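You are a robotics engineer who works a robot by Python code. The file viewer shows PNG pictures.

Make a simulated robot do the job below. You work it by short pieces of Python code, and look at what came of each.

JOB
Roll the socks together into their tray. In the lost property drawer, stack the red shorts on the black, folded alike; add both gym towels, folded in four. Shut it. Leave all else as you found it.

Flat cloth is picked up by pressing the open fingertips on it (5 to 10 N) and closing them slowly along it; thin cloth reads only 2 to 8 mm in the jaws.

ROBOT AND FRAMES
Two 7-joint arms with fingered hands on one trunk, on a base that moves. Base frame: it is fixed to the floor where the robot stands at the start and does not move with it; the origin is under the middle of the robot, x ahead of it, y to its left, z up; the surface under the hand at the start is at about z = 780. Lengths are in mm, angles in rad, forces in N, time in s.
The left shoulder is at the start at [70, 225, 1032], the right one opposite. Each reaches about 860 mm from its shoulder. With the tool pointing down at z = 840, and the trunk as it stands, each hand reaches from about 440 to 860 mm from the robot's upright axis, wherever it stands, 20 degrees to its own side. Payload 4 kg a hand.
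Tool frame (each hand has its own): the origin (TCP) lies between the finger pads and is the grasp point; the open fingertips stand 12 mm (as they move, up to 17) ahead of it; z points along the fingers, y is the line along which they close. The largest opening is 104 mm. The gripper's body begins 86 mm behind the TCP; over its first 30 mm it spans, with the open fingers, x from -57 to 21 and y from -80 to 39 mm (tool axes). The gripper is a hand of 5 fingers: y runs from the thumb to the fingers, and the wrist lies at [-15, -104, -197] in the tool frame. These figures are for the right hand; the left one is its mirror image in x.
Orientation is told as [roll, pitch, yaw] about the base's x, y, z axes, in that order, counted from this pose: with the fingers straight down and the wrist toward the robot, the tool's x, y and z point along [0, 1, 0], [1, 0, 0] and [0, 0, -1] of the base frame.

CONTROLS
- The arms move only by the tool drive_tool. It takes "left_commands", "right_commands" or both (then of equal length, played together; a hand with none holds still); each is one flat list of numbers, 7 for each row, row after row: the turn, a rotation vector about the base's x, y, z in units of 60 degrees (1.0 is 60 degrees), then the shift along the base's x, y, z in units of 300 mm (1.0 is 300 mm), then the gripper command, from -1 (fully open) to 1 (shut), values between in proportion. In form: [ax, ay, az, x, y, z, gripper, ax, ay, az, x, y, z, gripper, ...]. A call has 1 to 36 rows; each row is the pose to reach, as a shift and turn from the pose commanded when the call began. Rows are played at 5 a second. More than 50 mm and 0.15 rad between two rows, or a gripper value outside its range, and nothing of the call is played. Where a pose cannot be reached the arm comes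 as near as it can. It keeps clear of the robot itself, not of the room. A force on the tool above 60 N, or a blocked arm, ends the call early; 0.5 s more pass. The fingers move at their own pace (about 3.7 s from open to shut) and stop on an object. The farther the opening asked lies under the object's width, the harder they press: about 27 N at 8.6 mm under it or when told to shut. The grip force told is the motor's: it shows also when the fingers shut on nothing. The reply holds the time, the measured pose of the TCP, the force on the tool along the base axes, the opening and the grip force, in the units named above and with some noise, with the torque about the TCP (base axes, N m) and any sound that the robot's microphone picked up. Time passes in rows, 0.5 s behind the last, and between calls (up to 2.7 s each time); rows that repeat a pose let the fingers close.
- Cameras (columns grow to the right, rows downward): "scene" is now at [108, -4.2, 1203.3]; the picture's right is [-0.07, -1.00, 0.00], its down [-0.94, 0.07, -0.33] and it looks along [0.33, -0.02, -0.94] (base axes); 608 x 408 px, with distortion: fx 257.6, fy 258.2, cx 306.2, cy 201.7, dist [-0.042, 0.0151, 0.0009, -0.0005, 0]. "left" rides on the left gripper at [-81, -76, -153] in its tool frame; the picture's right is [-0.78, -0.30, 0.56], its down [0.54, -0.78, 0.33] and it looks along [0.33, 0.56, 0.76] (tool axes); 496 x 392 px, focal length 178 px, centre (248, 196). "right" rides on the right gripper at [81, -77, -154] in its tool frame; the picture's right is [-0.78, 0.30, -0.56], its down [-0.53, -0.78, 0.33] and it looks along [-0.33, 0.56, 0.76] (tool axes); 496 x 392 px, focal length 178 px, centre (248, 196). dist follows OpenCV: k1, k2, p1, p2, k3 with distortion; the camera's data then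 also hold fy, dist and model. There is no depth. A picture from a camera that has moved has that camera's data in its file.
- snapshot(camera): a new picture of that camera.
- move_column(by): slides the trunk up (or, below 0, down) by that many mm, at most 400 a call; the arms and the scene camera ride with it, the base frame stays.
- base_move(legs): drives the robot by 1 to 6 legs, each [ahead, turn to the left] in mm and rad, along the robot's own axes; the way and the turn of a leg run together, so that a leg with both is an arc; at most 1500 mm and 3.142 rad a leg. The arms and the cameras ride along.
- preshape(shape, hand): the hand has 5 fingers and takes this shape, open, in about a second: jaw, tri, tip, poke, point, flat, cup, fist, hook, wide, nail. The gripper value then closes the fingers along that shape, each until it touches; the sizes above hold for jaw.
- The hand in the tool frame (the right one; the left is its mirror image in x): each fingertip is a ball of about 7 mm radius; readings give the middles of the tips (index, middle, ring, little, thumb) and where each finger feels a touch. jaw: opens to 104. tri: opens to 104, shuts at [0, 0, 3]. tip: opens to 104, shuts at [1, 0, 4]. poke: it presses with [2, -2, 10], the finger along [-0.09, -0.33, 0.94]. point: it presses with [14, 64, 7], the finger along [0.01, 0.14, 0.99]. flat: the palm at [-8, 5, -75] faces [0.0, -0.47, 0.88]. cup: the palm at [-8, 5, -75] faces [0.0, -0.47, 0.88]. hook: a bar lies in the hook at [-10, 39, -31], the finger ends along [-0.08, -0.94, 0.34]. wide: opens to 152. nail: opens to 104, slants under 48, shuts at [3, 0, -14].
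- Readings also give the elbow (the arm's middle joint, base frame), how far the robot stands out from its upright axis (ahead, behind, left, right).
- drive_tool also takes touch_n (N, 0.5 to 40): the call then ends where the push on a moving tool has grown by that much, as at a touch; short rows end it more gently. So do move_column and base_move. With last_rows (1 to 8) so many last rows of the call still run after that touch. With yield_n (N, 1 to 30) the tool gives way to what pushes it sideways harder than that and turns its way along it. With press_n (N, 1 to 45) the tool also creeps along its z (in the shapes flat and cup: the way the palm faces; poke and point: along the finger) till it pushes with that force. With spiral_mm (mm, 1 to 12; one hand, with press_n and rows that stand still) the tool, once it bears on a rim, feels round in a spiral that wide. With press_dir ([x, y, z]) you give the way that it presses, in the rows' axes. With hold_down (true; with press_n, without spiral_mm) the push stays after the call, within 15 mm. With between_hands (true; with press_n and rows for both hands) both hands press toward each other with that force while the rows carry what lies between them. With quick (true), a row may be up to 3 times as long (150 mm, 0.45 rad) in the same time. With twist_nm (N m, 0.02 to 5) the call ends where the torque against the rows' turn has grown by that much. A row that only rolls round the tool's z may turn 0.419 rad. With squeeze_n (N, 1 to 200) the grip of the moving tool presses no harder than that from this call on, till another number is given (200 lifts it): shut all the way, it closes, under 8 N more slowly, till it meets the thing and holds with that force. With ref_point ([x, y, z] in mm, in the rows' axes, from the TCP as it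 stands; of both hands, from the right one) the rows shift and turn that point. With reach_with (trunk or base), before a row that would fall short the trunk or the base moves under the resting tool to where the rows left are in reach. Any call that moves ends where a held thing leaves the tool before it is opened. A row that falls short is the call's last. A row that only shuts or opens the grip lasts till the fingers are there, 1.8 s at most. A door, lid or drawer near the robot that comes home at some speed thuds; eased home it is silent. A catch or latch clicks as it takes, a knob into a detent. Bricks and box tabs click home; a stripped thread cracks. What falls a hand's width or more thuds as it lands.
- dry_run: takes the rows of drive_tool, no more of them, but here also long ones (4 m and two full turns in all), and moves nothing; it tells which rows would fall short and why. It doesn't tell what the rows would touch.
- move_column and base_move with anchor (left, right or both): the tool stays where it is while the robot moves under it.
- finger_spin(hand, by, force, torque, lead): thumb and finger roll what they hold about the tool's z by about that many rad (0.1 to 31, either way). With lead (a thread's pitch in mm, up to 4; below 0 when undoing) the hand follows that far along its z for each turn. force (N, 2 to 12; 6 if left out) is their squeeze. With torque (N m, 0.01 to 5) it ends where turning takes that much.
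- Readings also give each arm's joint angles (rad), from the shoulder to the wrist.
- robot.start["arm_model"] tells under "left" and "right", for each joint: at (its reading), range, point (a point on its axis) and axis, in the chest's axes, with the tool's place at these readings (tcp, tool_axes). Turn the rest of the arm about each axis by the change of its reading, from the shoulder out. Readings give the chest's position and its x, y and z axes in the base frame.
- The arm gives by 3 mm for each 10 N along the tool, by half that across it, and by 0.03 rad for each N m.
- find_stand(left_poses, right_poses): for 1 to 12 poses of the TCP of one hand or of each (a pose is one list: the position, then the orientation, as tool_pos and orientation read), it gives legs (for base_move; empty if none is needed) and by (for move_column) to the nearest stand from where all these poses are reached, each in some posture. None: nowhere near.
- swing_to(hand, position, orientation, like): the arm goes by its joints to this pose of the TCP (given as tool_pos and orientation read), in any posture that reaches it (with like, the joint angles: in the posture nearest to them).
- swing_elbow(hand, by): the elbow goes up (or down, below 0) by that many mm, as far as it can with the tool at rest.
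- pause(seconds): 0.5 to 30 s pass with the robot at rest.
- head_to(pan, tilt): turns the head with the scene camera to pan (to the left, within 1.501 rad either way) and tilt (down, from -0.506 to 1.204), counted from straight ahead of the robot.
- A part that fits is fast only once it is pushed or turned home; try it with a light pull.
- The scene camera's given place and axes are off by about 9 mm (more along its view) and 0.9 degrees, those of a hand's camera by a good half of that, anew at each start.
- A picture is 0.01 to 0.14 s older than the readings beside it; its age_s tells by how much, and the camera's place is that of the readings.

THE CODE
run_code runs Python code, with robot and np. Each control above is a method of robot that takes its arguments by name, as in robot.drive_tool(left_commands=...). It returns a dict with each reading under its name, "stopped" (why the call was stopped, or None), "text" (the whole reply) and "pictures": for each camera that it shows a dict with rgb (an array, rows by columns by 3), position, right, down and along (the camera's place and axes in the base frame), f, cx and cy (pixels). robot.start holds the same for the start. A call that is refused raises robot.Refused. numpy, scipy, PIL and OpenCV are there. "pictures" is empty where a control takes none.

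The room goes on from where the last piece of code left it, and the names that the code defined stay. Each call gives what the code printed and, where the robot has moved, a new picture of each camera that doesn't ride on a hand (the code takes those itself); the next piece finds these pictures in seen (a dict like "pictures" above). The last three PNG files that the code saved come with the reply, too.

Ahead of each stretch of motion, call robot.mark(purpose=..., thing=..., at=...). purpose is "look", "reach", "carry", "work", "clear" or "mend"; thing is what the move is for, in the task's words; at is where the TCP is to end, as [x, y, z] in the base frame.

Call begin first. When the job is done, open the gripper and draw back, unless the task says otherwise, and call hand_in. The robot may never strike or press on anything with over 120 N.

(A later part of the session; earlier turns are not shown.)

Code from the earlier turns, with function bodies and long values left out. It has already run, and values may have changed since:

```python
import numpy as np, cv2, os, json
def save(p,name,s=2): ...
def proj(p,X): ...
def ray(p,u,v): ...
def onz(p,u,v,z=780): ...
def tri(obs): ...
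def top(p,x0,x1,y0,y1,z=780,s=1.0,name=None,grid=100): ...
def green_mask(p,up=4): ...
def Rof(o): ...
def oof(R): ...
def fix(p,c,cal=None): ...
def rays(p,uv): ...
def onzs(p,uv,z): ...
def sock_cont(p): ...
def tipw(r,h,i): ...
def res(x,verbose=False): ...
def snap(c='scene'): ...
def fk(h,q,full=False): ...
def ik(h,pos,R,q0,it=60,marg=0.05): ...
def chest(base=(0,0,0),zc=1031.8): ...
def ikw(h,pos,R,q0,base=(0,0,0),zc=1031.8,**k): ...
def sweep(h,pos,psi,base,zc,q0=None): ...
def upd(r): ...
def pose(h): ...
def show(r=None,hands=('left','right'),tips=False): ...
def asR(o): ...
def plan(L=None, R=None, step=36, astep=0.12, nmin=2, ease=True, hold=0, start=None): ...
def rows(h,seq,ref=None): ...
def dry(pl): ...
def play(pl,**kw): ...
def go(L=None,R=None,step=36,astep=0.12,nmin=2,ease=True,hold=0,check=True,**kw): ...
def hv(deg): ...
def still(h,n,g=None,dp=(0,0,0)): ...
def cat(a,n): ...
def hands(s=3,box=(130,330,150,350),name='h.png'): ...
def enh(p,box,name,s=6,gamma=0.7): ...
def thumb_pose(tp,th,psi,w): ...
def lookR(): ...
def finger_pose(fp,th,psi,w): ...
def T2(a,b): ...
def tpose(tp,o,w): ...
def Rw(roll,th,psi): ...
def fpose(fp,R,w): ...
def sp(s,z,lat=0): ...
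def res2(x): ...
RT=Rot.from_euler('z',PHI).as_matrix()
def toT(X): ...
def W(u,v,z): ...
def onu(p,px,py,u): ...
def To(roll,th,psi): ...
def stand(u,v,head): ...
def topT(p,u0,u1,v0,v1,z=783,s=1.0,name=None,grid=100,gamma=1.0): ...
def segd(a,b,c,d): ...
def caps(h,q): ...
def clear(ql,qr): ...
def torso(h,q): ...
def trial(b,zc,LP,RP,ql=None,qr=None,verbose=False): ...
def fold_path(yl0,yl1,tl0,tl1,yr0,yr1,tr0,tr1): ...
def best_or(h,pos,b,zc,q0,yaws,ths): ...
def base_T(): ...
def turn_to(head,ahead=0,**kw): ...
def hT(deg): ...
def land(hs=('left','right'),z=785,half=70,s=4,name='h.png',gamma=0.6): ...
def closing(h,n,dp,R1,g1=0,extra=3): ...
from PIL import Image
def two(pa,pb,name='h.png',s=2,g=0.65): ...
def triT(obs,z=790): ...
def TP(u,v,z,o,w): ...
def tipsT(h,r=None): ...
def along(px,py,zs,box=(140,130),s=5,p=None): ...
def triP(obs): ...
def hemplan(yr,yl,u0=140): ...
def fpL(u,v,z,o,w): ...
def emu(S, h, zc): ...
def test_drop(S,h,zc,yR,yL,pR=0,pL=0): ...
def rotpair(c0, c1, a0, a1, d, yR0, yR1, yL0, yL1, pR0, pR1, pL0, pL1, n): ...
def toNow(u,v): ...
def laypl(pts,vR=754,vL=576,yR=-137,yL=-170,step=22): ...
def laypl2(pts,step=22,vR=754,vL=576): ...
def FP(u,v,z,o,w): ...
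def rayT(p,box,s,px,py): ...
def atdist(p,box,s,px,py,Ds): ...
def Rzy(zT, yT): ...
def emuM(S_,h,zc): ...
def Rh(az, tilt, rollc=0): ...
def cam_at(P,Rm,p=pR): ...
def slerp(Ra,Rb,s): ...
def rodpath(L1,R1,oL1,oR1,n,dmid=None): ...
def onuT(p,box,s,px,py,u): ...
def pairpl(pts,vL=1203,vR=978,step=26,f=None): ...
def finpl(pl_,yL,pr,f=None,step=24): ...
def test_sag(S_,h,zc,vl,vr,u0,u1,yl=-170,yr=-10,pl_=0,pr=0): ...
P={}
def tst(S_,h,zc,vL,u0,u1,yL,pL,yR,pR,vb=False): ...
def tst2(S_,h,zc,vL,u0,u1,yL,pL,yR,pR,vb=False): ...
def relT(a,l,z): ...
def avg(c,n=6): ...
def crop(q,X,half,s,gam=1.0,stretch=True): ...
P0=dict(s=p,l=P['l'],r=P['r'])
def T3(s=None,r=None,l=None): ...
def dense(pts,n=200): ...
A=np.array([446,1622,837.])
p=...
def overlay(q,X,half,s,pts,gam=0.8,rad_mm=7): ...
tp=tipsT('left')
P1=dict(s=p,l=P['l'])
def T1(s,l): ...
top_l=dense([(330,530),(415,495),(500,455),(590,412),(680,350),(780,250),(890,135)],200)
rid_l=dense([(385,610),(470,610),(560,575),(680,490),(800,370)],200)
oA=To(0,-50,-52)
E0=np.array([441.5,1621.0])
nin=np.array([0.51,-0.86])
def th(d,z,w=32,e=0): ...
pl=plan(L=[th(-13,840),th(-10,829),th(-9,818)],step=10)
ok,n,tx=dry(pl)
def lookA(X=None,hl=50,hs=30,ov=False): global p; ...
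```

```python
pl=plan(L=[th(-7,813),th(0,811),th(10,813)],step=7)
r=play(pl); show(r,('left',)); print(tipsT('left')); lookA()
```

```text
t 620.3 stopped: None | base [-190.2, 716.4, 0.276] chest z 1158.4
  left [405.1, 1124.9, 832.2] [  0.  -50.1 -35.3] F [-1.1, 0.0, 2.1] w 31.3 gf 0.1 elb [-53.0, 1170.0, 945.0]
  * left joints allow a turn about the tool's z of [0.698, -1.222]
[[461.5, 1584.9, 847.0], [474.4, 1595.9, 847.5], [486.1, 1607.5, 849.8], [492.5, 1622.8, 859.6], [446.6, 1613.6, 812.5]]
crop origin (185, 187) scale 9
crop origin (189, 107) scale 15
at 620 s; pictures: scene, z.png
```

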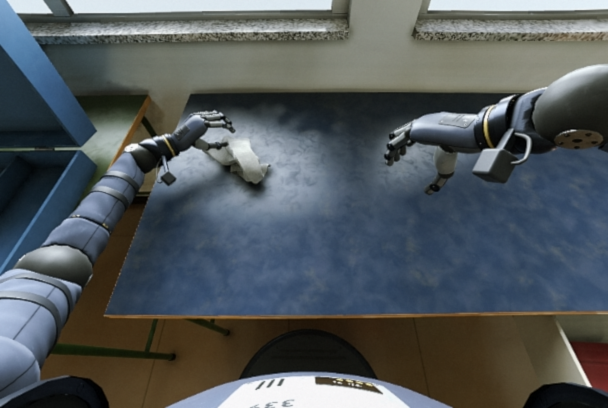

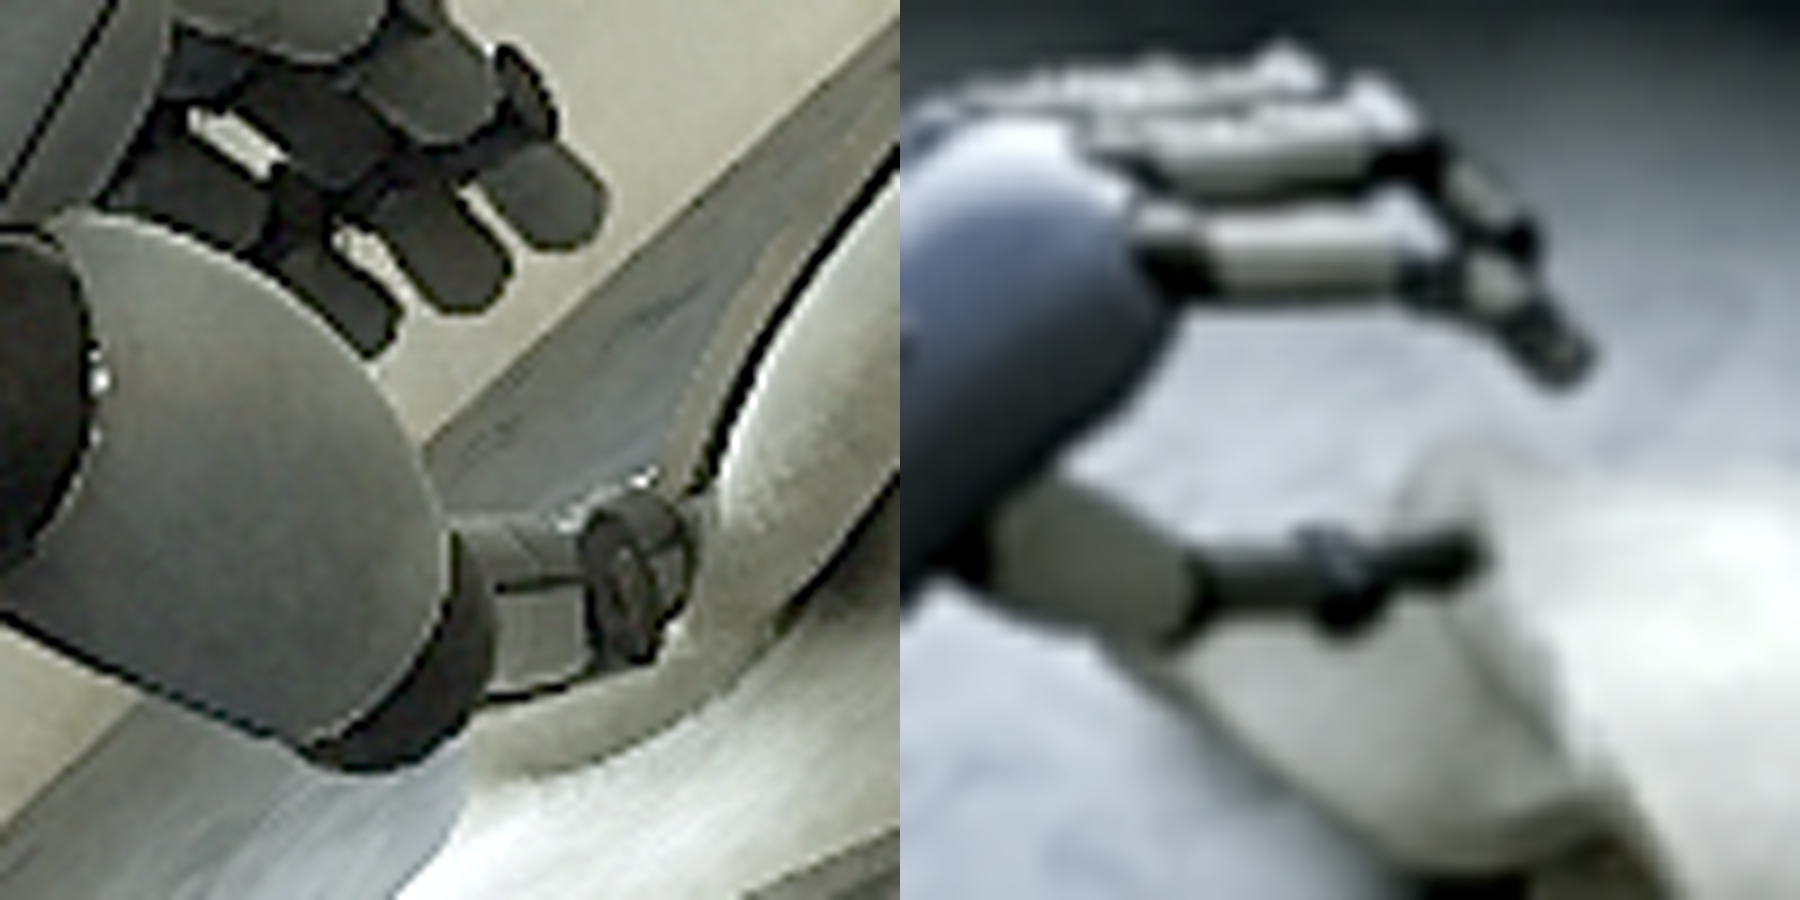

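```python
robot.mark(purpose='mend',thing='white gym towel',at=[float(x) for x in th(2,807)[0]])
pl=plan(L=[th(1,807)],step=5)
r=play(pl); show(r,('left',)); print(tipsT('left')); lookA()
```

```text
t 621.4 stopped: None | base [-190.2, 716.4, 0.276] chest z 1158.4
  left [398.8, 1130.8, 826.9] [  0.  -50.1 -35.3] F [1.2, 0.4, 2.0] w 31.3 gf 0.0 elb [-57.0, 1170.0, 944.0]
  * left joints allow a turn about the tool's z of [0.698, -1.222]
[[457.2, 1592.3, 841.7], [470.1, 1603.3, 842.2], [481.8, 1615.0, 844.5], [488.2, 1630.3, 854.3], [442.3, 1621.1, 807.2]]
crop origin (185, 179) scale 9
crop origin (189, 107) scale 15
at 621 s; pictures: scene, z.png
```

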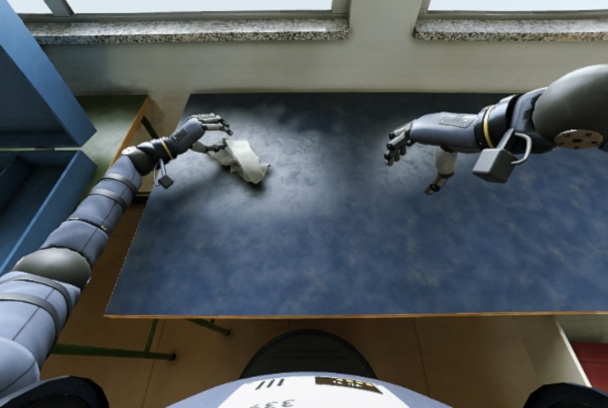

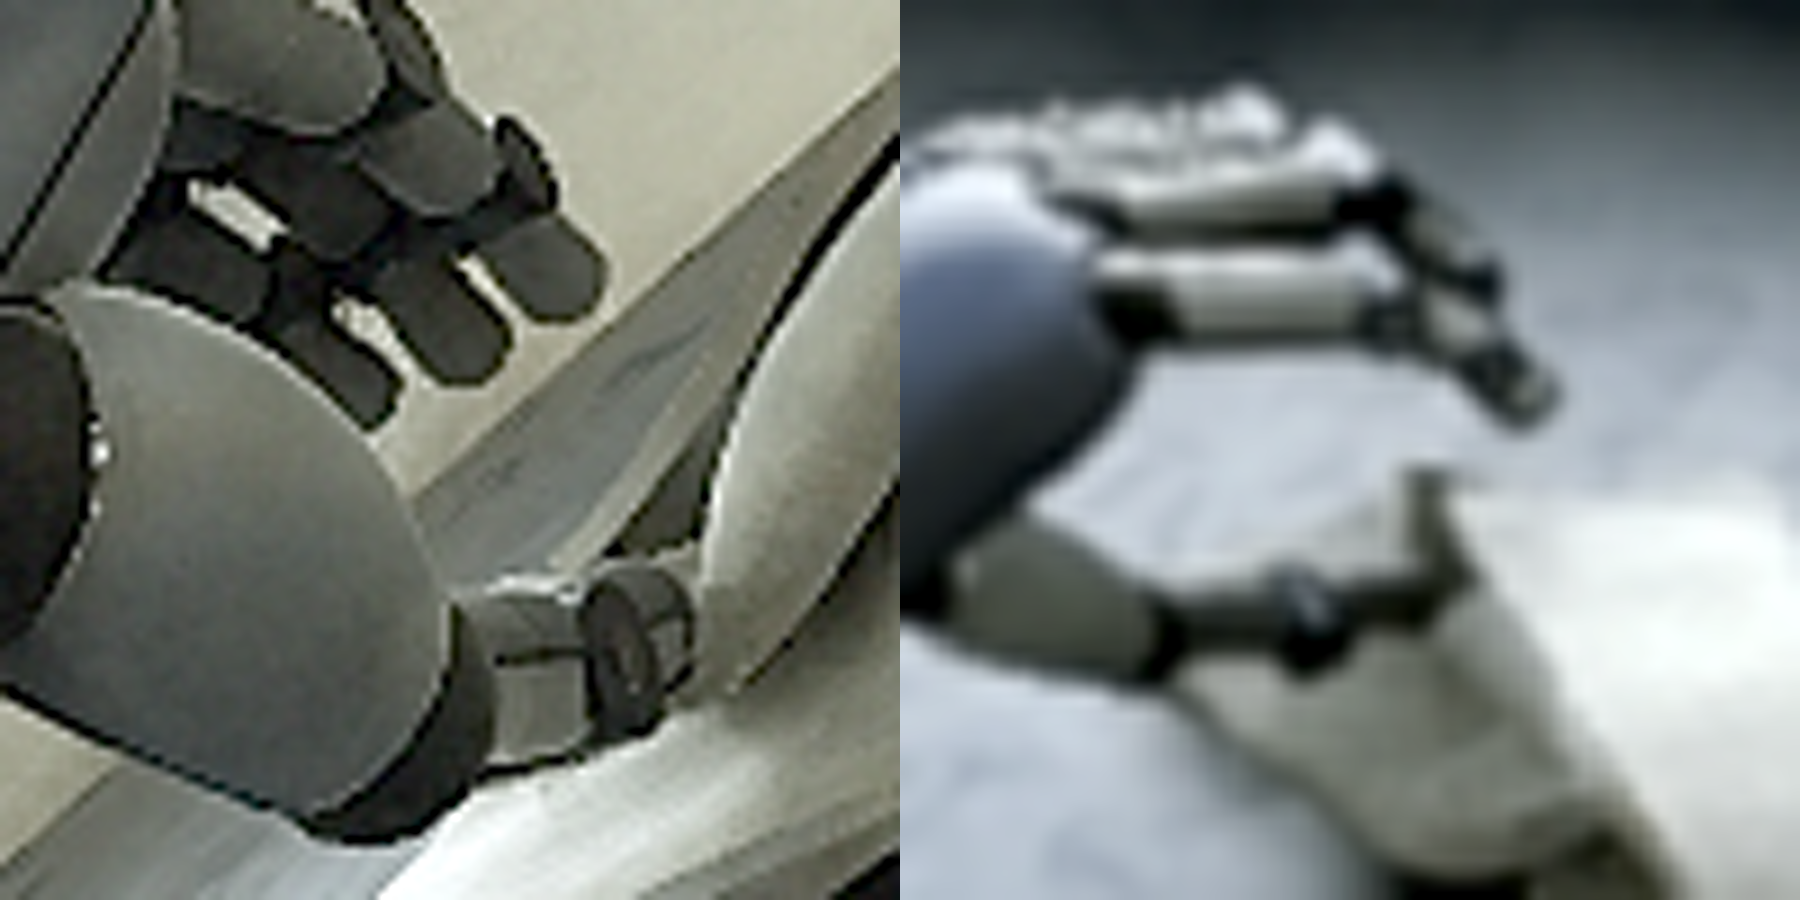

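```python
P1=dict(s=p,l=P['l'])
def T1(s,l,ol=(185,179)): return triP([(P1['s'],(189,107),15,(s[0]-3,s[1]+8)),(P1['l'],ol,9,(l[0]-3,l[1]+27))])
top_l=dense([(520,590),(550,565),(600,505),(680,395),(760,270),(840,150)],200)
for s in [(505,470),(545,470),(560,520),(590,580),(640,660)]:
    best=min(((T1(s,tuple(l)),l) for l in top_l),key=lambda x:x[0][1][0]); X=best[0][0]; d=X[:2]-E0; print(s,best[1].round(),best[0],'d',round(d@nin,1),'e',round(d@np.array([.86,.51]),1))
```

```text
(505, 470) [520. 590.] (array([ 465.5, 1622.1,  814.6]), [2.3, 2.3]) d 11.3 e 21.2
(545, 470) [520. 590.] (array([ 472. , 1617.9,  810.9]), [0.1, 0.1]) d 18.2 e 24.6
(560, 520) [602. 502.] (array([ 451.7, 1610. ,  817.2]), [0.0, 0.0]) d 14.7 e 3.2
(590, 580) [734. 310.] (array([ 422.3, 1596. ,  830.6]), [0.0, 0.0]) d 11.7 e -29.3
(640, 660) [840. 150.] (array([ 400.4, 1584. ,  837.3]), [4.0, 4.0]) d 10.9 e -54.2
at 621 s; pictures: none, as the robot has not moved
```

```python
robot.mark(purpose='reach',thing='white gym towel',at=[float(x) for x in th(30,806,e=-3)[0]])
pl=plan(L=[th(8,805,e=-3),th(18,804.5,e=-4),th(31,807,e=-3)],step=7)
r=play(pl); show(r,('left',)); print(tipsT('left')); lookA()
```

```text
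t 623.1 stopped: None | base [-190.2, 716.4, 0.276] chest z 1158.4
  left [418.4, 1106.5, 826.5] [  0.  -50.1 -35.8] F [-0.7, 0.0, 1.1] w 31.3 gf 0.1 elb [-40.0, 1158.0, 942.0]
  * left joints allow a turn about the tool's z of [0.524, -1.222]
[[468.9, 1563.4, 841.3], [481.8, 1574.2, 841.8], [493.6, 1585.8, 844.1], [500.2, 1601.0, 853.9], [454.2, 1592.2, 806.8]]
crop origin (168, 197) scale 9
crop origin (189, 107) scale 15
at 623 s; pictures: scene, z.png
```

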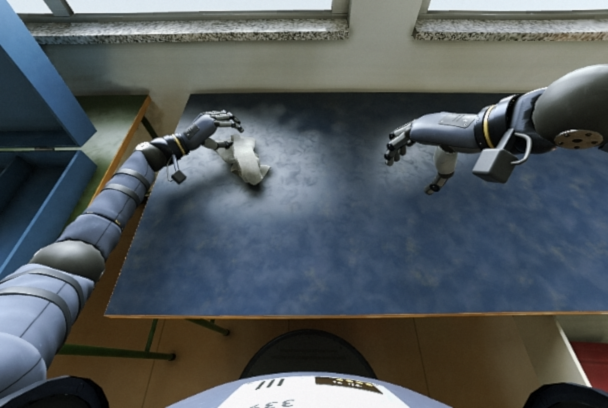

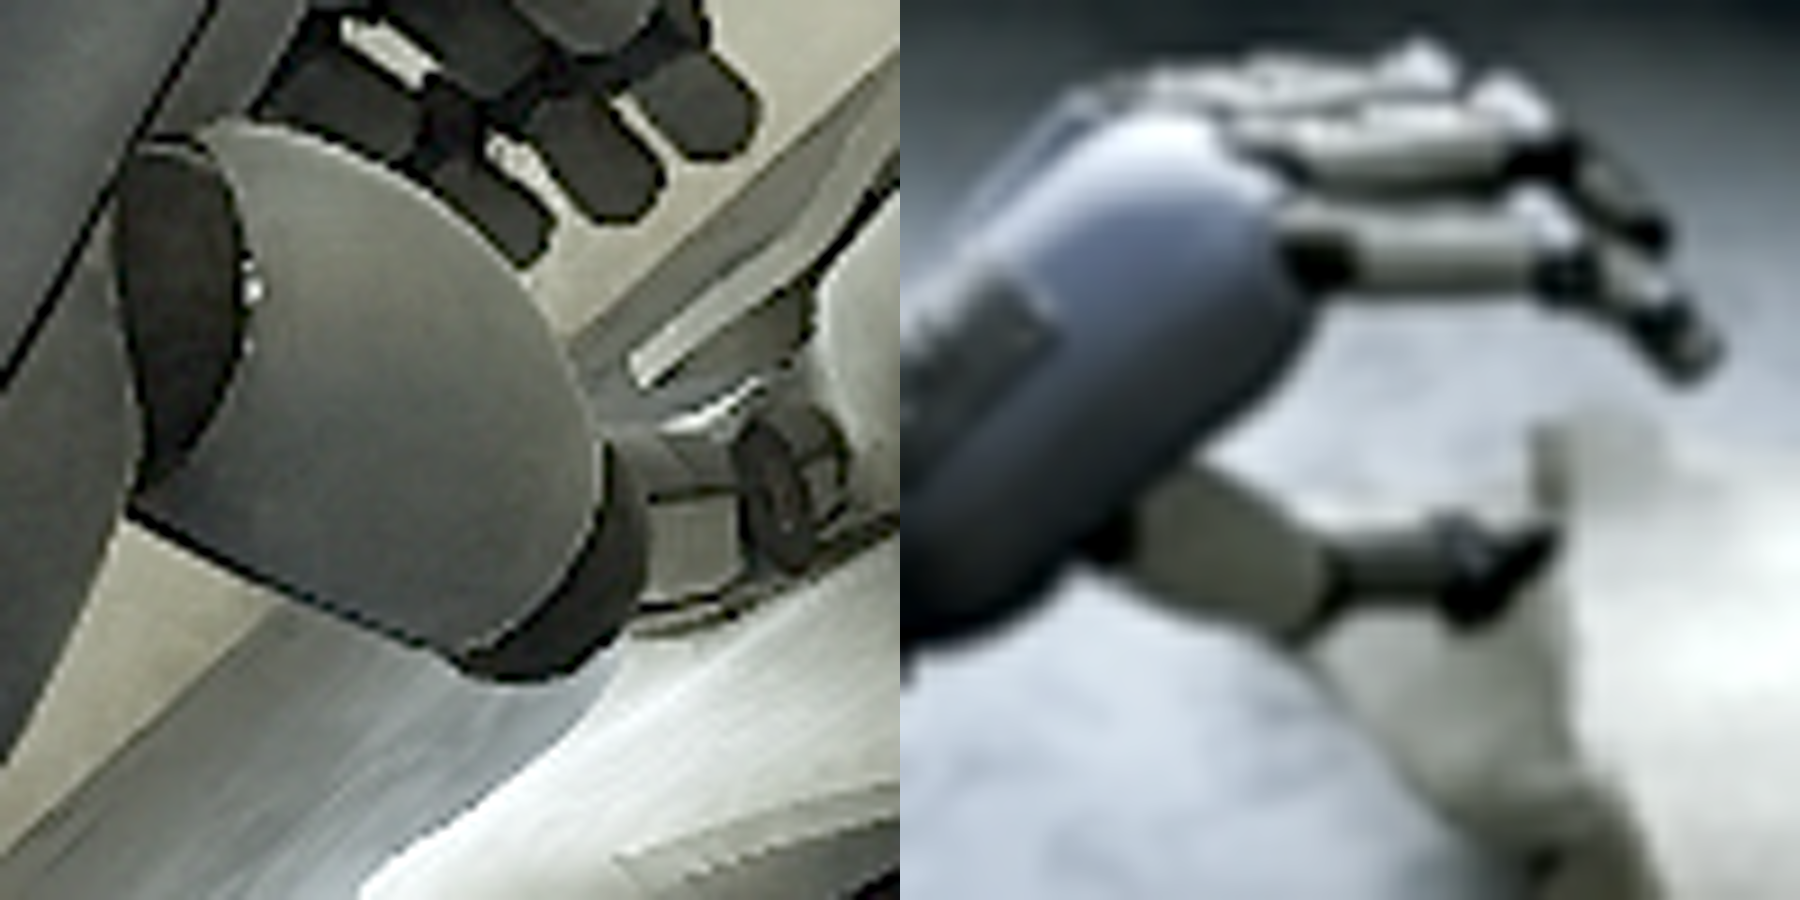

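```python
P1=dict(s=p,l=P['l'])
top_l=dense([(615,365),(632,355),(700,290),(775,235),(830,150),(880,70)],200)
pp,Rm=pose('left')
for s in [(638,428),(660,428),(668,480),(672,540),(678,620),(680,700)]:
    best=min(((T1(s,tuple(l),(168,197)),l) for l in top_l),key=lambda x:x[0][1][0]); X=best[0][0]; d=X[:2]-E0
    print(s,best[1].round(),best[0],'d',round(d@nin,1),'e',round(d@np.array([.86,.51]),1),'tool',(Rm.T@(W(*X)-pp)).round(1))
```

```text
(638, 428) [624. 360.] (array([ 467.1, 1595.3,  825.8]), [0.0, 0.0]) d 35.2 e 8.9 tool [12.5 -5.6 -5.6]
(660, 428) [646. 343.] (array([ 467.7, 1591.4,  825.2]), [0.0, 0.0]) d 38.8 e 7.4 tool [10.6 -3.9 -2.6]
(668, 480) [724. 272.] (array([ 449.2, 1586. ,  829.3]), [0.0, 0.0]) d 34.0 e -11.2 tool [ -7.4  -5.2 -10.6]
(672, 540) [823. 161.] (array([ 426.4, 1580.2,  836.1]), [0.0, 0.0]) d 27.4 e -33.8 tool [-29.   -6.  -22.1]
(678, 620) [880.  70.] (array([ 407.1, 1577.5,  840.1]), [3.9, 3.9]) d 19.9 e -51.8 tool [-45.9  -9.1 -32.1]
(680, 700) [878.  73.] (array([ 396.9, 1579.9,  837.5]), [9.8, 9.8]) d 12.6 e -59.3 tool [-52.6 -16.3 -36.6]
at 623 s; pictures: none, as the robot has not moved
```

```python
pl=plan(L=[th(37,811,e=-5),th(46,811,e=-6)],step=6)
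r=play(pl)
pp,Rm=pose('left')
r=play({'left':closing('left',8,-12*Rm[:,1],Rm)},squeeze_n=18); show(r,('left',)); print(tipsT('left')); lookA(pose('left')[0])
```

```text
t 627.3 stopped: None | base [-190.2, 716.4, 0.276] chest z 1158.4
  left [422.5, 1100.4, 821.9] [  0.  -50.1 -35.3] F [0.8, 0.1, 1.3] w 4.6 gf 17.4 elb [-37.0, 1153.0, 939.0]
  * left_mean force [0.8, 0.11, 1.29]
  * right_mean force [-1.9, -1.23, 0.21]
  * left joints allow a turn about the tool's z of [0.524, -1.222]
[[465.2, 1562.2, 826.6], [476.2, 1576.8, 824.3], [488.8, 1588.1, 824.6], [495.4, 1605.0, 834.5], [465.0, 1574.3, 824.3]]
crop origin (196, 180) scale 9
crop origin (208, 107) scale 15
at 627 s; pictures: scene, z.png
```

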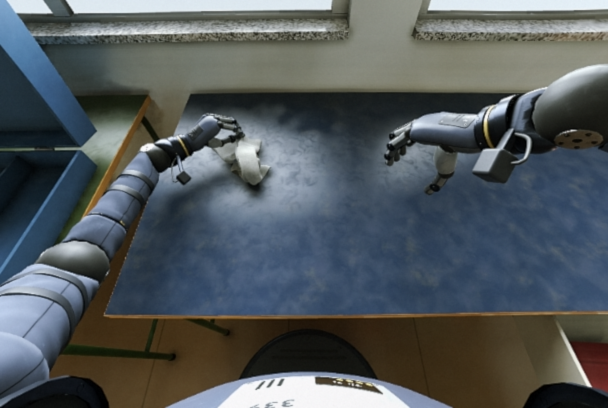

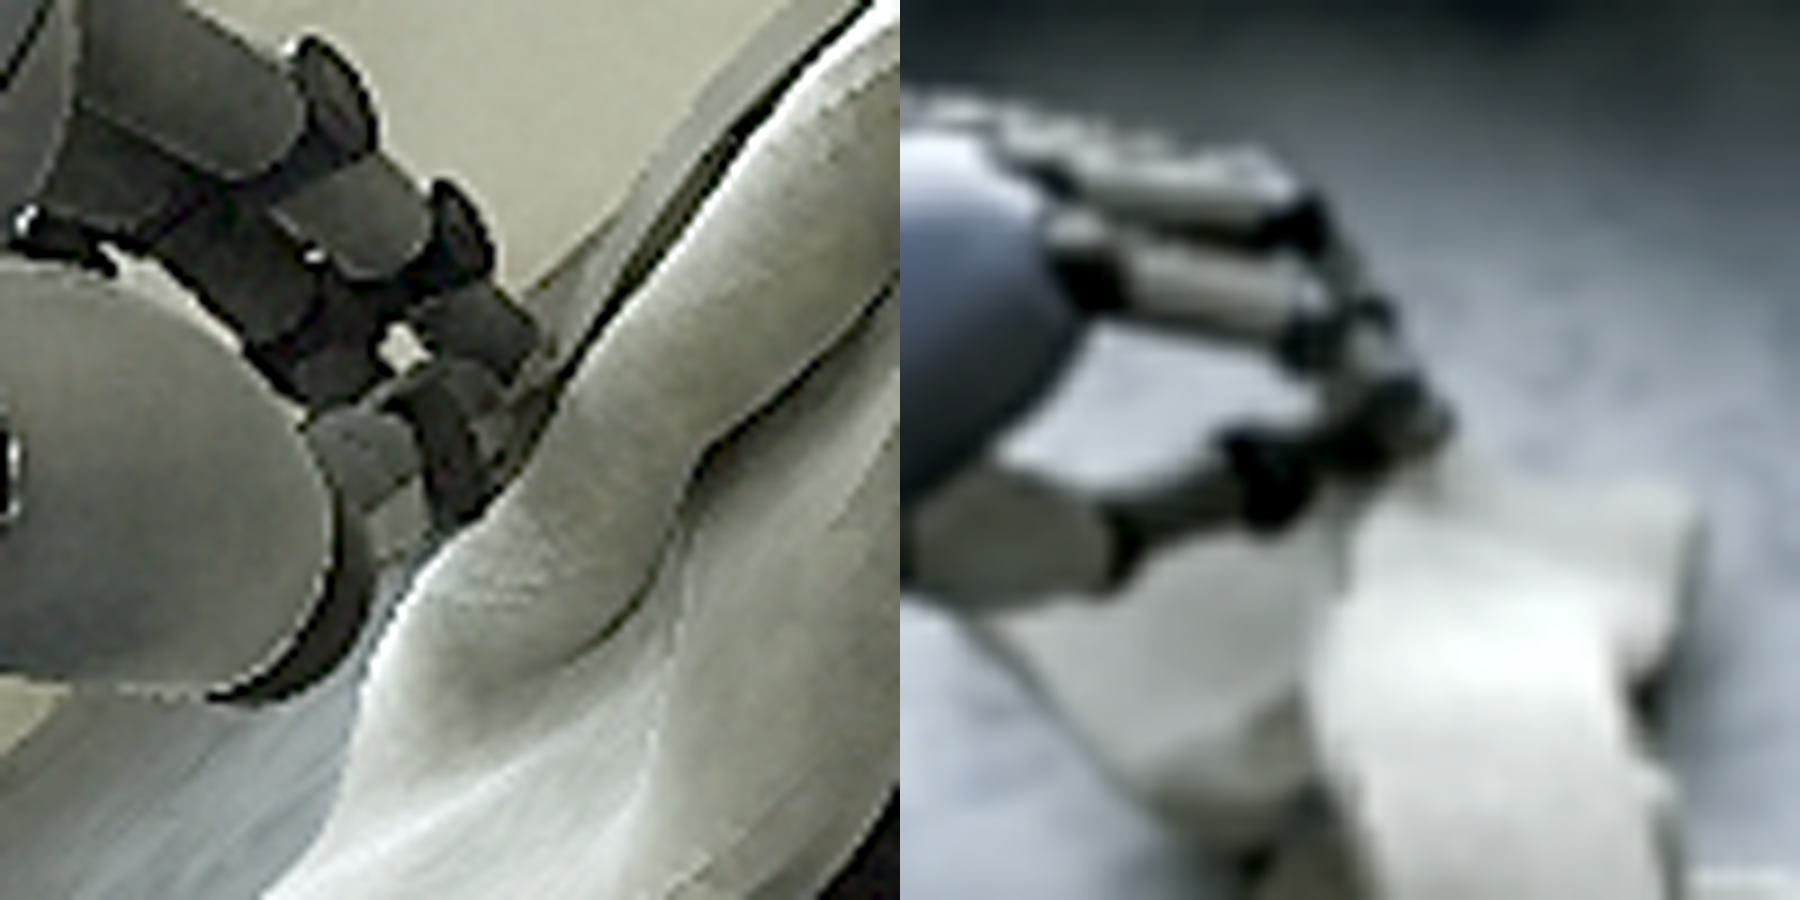

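```python
robot.mark(purpose='work',thing='white gym towel',at=[float(x) for x in W(300,1520,1250)])
r=go(L=[(W(452,1572,870),oA,None),(W(425,1560,930),To(0,-48,-48),None)],step=16); show(r,('left',)); print(tipsT('left'))
lookA(pose('left')[0]+[0,0,-40],90,50)
```

```text
t 629.2 stopped: stopped in row 8 (left hand): the held thing left the tool; the commanded pose is now the measured one | base [-190.2, 716.4, 0.276] chest z 1157.9
  left [394.6, 1081.3, 915.8] [  0.1 -48.4 -32.5] F [-0.3, 0.3, 0.9] w 0.9 gf 15.8 elb [-91.0, 1211.0, 974.0]
  * left joints allow a turn about the tool's z of [2.269, -0.873]
  * stopped in row 8 (left hand) the held thing left the tool; the commanded pose is now the measured one
[[432.8, 1553.9, 918.5], [444.5, 1566.0, 918.1], [455.2, 1580.5, 917.3], [461.2, 1595.6, 927.1], [434.0, 1563.6, 918.7]]
crop origin (177, 167) scale 5
crop origin (185, 80) scale 9
at 629 s; pictures: scene, z.png
```

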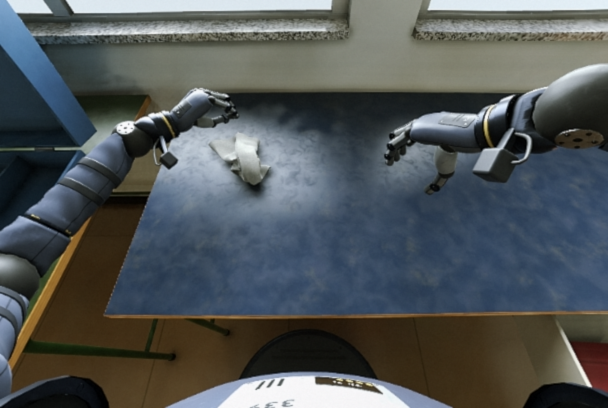

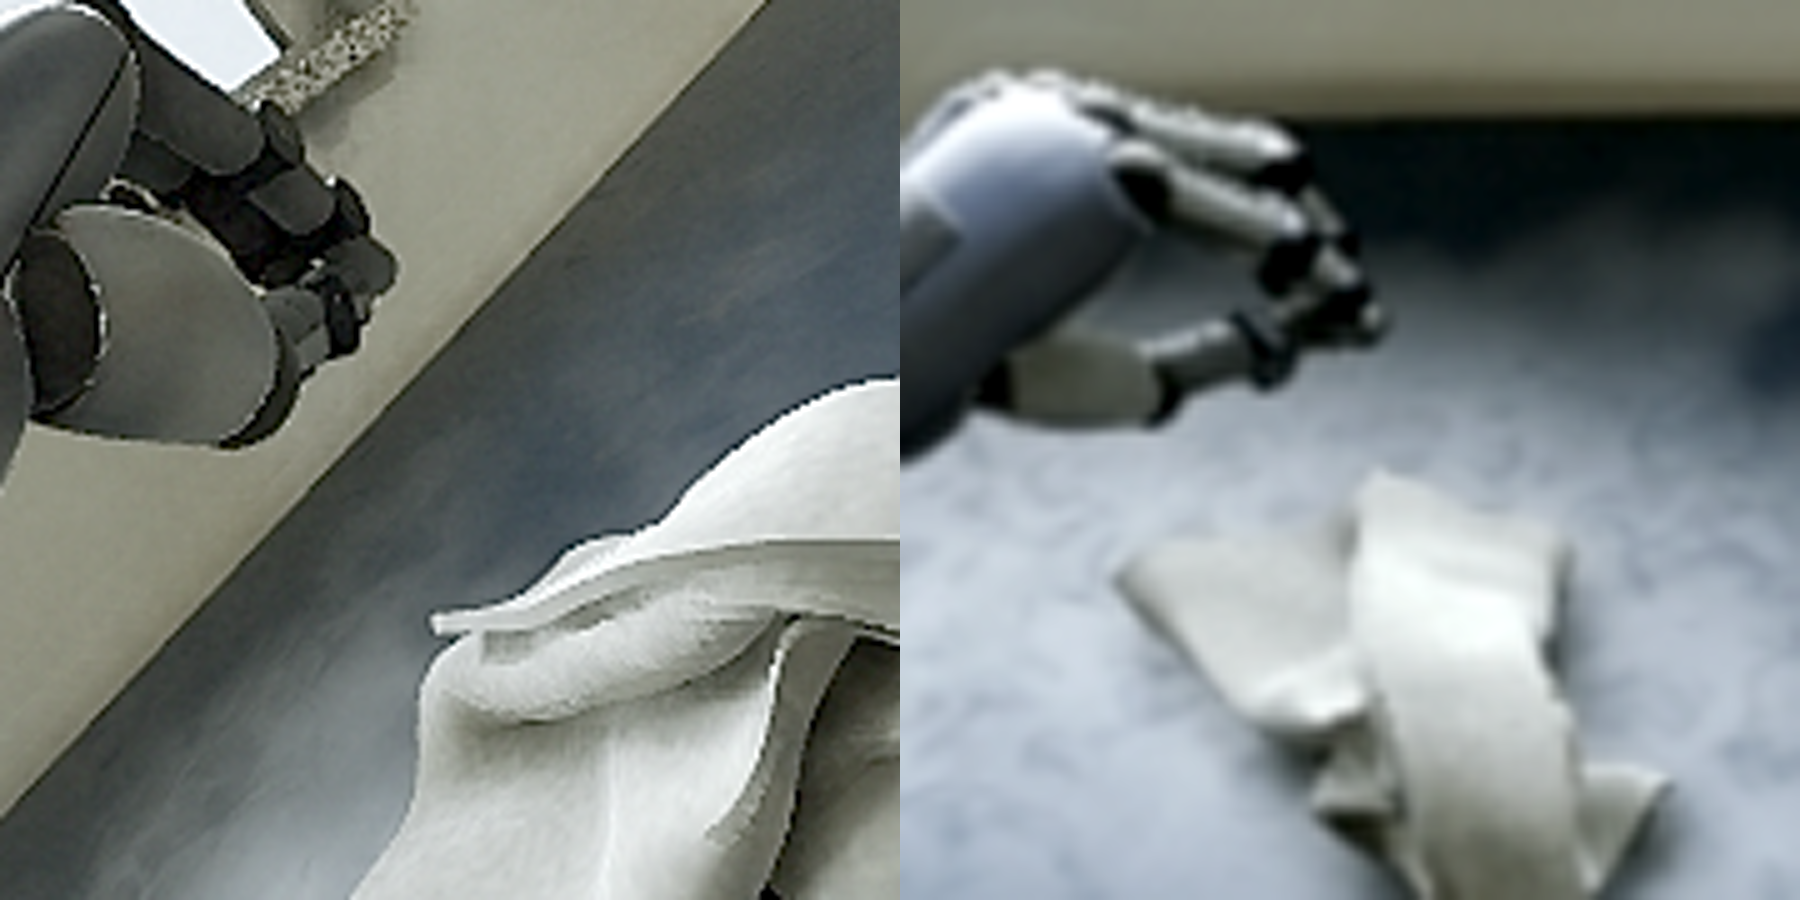

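```python
P['r']=avg('right',4); P1=dict(s=p,l=P['l'],r=P['r'])
def T2(s,l): return triP([(P1['s'],(185,80),9,(s[0]-2,s[1]+5)),(P1['l'],(177,167),5,(l[0]-2,l[1]+15))])
top_l=dense([(425,616),(432,615),(490,608),(560,590),(640,562),(720,545),(800,540),(900,542)],200)
for s in [(474,474),(457,520),(452,580),(455,660),(480,740)]:
    best=min(((T2(s,tuple(l)),l) for l in top_l),key=lambda x:x[0][1][0]); print(s,best[1].round(),best[0])
far_l=dense([(490,605),(530,590),(575,548),(600,538),(640,532)],100)
for s in [(520,487),(570,512),(620,522),(665,540)]:
    best=min(((T2(s,tuple(l)),l) for l in far_l),key=lambda x:x[0][1][0]); print('far',s,best[1].round(),best[0])
print('ridge end',T2((440,520),(430,680)))
X=W(440,1580,810)
Image.fromarray(np.hstack([crop(P1['l'],X,90,5,1.2),crop(P1['r'],X,30,15,1.0)])).save('z.png')
```

```text
(474, 474) [439. 614.] (array([ 479.2, 1579.7,  824.8]), [0.0, 0.0])
(457, 520) [488. 608.] (array([ 447.2, 1578.1,  835. ]), [0.0, 0.0])
(452, 580) [577. 584.] (array([ 410.2, 1571.6,  845.9]), [0.0, 0.0])
(455, 660) [734. 544.] (array([ 368. , 1562. ,  856.4]), [0.0, 0.0])
(480, 740) [900. 542.] (array([ 344.2, 1552.7,  851.3]), [1.2, 1.2])
far (520, 487) [490. 605.] (array([ 482.3, 1567. ,  814.1]), [1.7, 1.7])
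far (570, 512) [529. 591.] (array([ 484.3, 1553.6,  803.4]), [0.0, 0.0])
far (620, 522) [571. 551.] (array([ 480.7, 1537. ,  802.2]), [0.0, 0.0])
far (665, 540) [609. 536.] (array([ 481.1, 1523.6,  793.9]), [0.1, 0.1])
ridge end (array([ 470.9, 1592.7,  817.3]), [3.3, 3.3])
crop origin (198, 219) scale 5
crop origin (188, 66) scale 15
at 629 s; pictures: z.png
```

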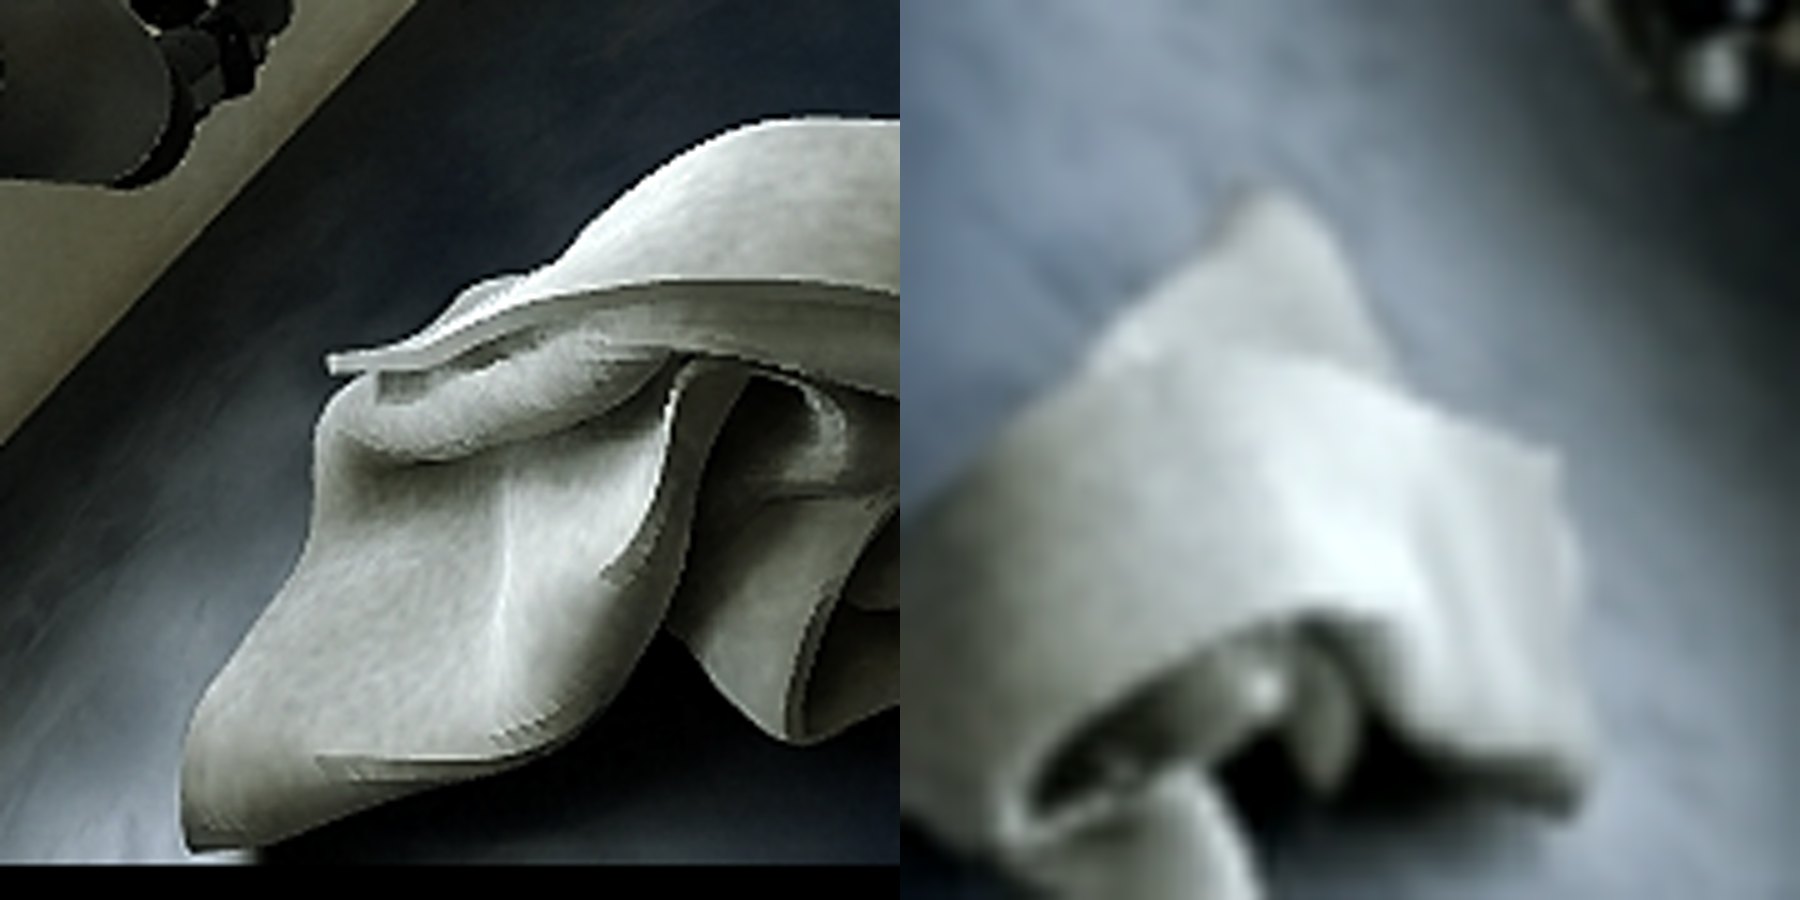

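```python
def TF(Pt,Pf,wmin=0):
    Pt=W(*Pt); Pf=W(*Pf); y=Pf-Pt; d=np.linalg.norm(y); y/=d
    x=np.cross([0,0,1.],y); x/=np.linalg.norm(x); z=np.cross(x,y); M=np.c_[x,y,z]
    return ((Pt+Pf)/2-3.5*z,M,max(wmin,d-14.5))
t0=TF((437,1596,817),(457,1550,809.5)); print(RT.T@t0[1],t0[2])
robot.mark(purpose='mend',thing='white gym towel',at=[float(x) for x in t0[0]])
pl=plan(L=[(t0[0]+[0,0,48],To(0,-8,-64),42),(t0[0]+[0,0,22],t0[1],40),t0],step=16)
ok,n,tx=dry(pl); print(ok,n,tx if not ok else '')
if ok:
    r=play(pl); show(r,('left',)); print(tipsT('left')); lookA(pose('left')[0],50,30)
```

```text
[[ 0.91707006  0.39434234 -0.05896297]
 [ 0.39872611 -0.90698738  0.13561483]
 [ 0.         -0.14787838 -0.98900555]] 36.217354031928735
True 12 
t 632.1 stopped: None | base [-190.2, 716.4, 0.276] chest z 1158.2
  left [407.1, 1093.9, 816.7] [  0.1   8.5 -49.6] F [-0.5, -0.7, 1.3] w 36.0 gf 0.0 elb [63.0, 1159.0, 1072.0]
  * left joints allow a turn about the tool's z of [0.349, -2.618]
[[451.2, 1548.9, 809.0], [468.1, 1554.2, 809.1], [483.5, 1560.1, 812.9], [499.4, 1563.4, 823.3], [436.9, 1596.3, 816.8]]
crop origin (196, 180) scale 9
crop origin (208, 112) scale 15
at 632 s; pictures: scene, z.png
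```

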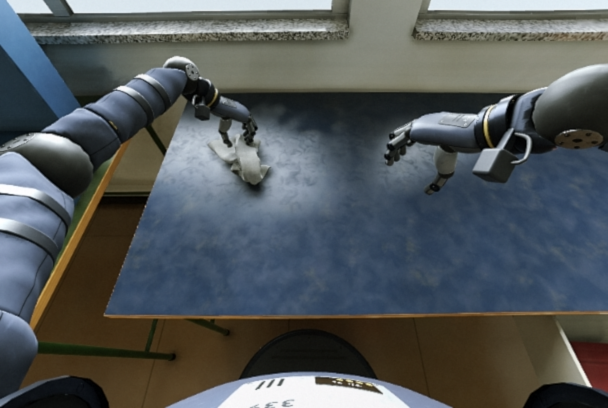

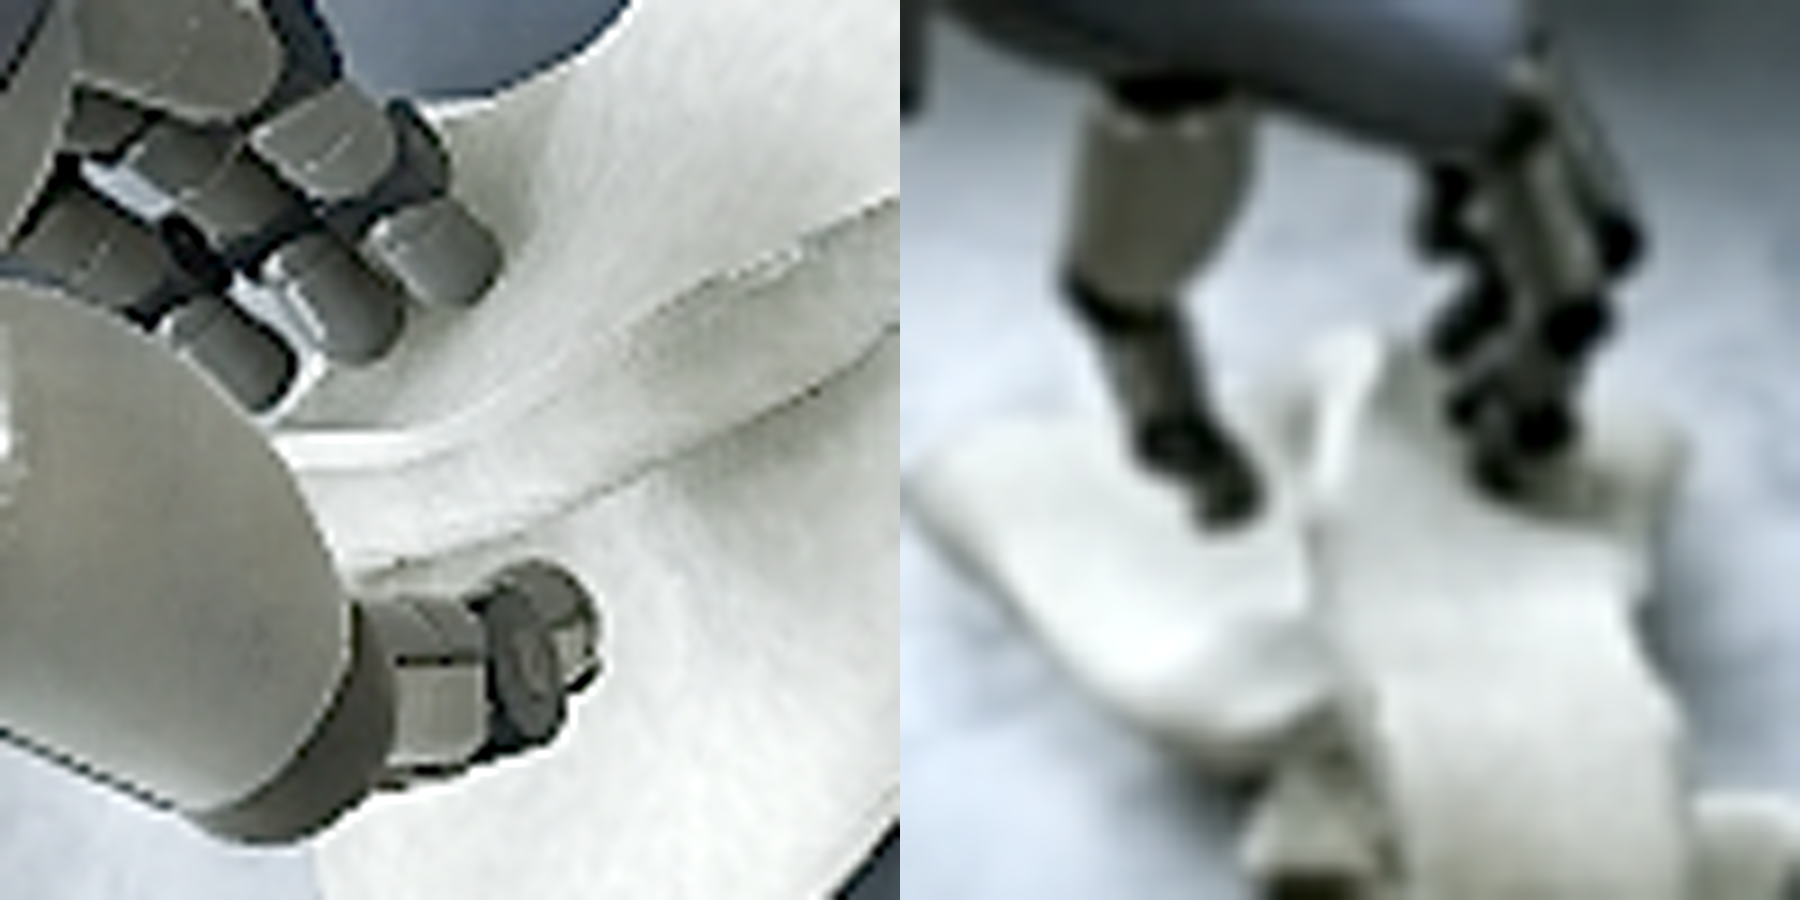

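```python
wp=[TF((437,1591,814),(456,1555,808)),TF((437,1589,813),(453,1562,812)),TF((437,1590,813),(451,1567,818))]
pl=plan(L=wp,step=5,astep=0.06,nmin=10,hold=1)
ok,n,tx=dry(pl); print(ok,n,tx if not ok else '',[round(w[2],1) for w in wp])
if ok:
    r=play(pl); show(r,('left',)); print(tipsT('left')); lookA(pose('left')[0],50,30)
```

```text
True 11  [np.float64(26.6), np.float64(16.9), np.float64(12.9)]
t 635.5 stopped: None | base [-190.2, 716.4, 0.276] chest z 1157.7
  left [402.1, 1098.0, 819.1] [  0.  -10.5 -42.4] F [0.3, -0.6, 2.3] w 11.9 gf 0.9 elb [3.0, 1201.0, 1042.0]
  * left joints allow a turn about the tool's z of [0.698, -0.349]
[[445.7, 1564.0, 817.8], [460.1, 1573.1, 818.6], [471.8, 1585.9, 820.1], [484.3, 1593.6, 833.0], [438.2, 1587.4, 814.8]]
crop origin (196, 180) scale 9
crop origin (206, 112) scale 15
at 636 s; pictures: scene, z.png
```

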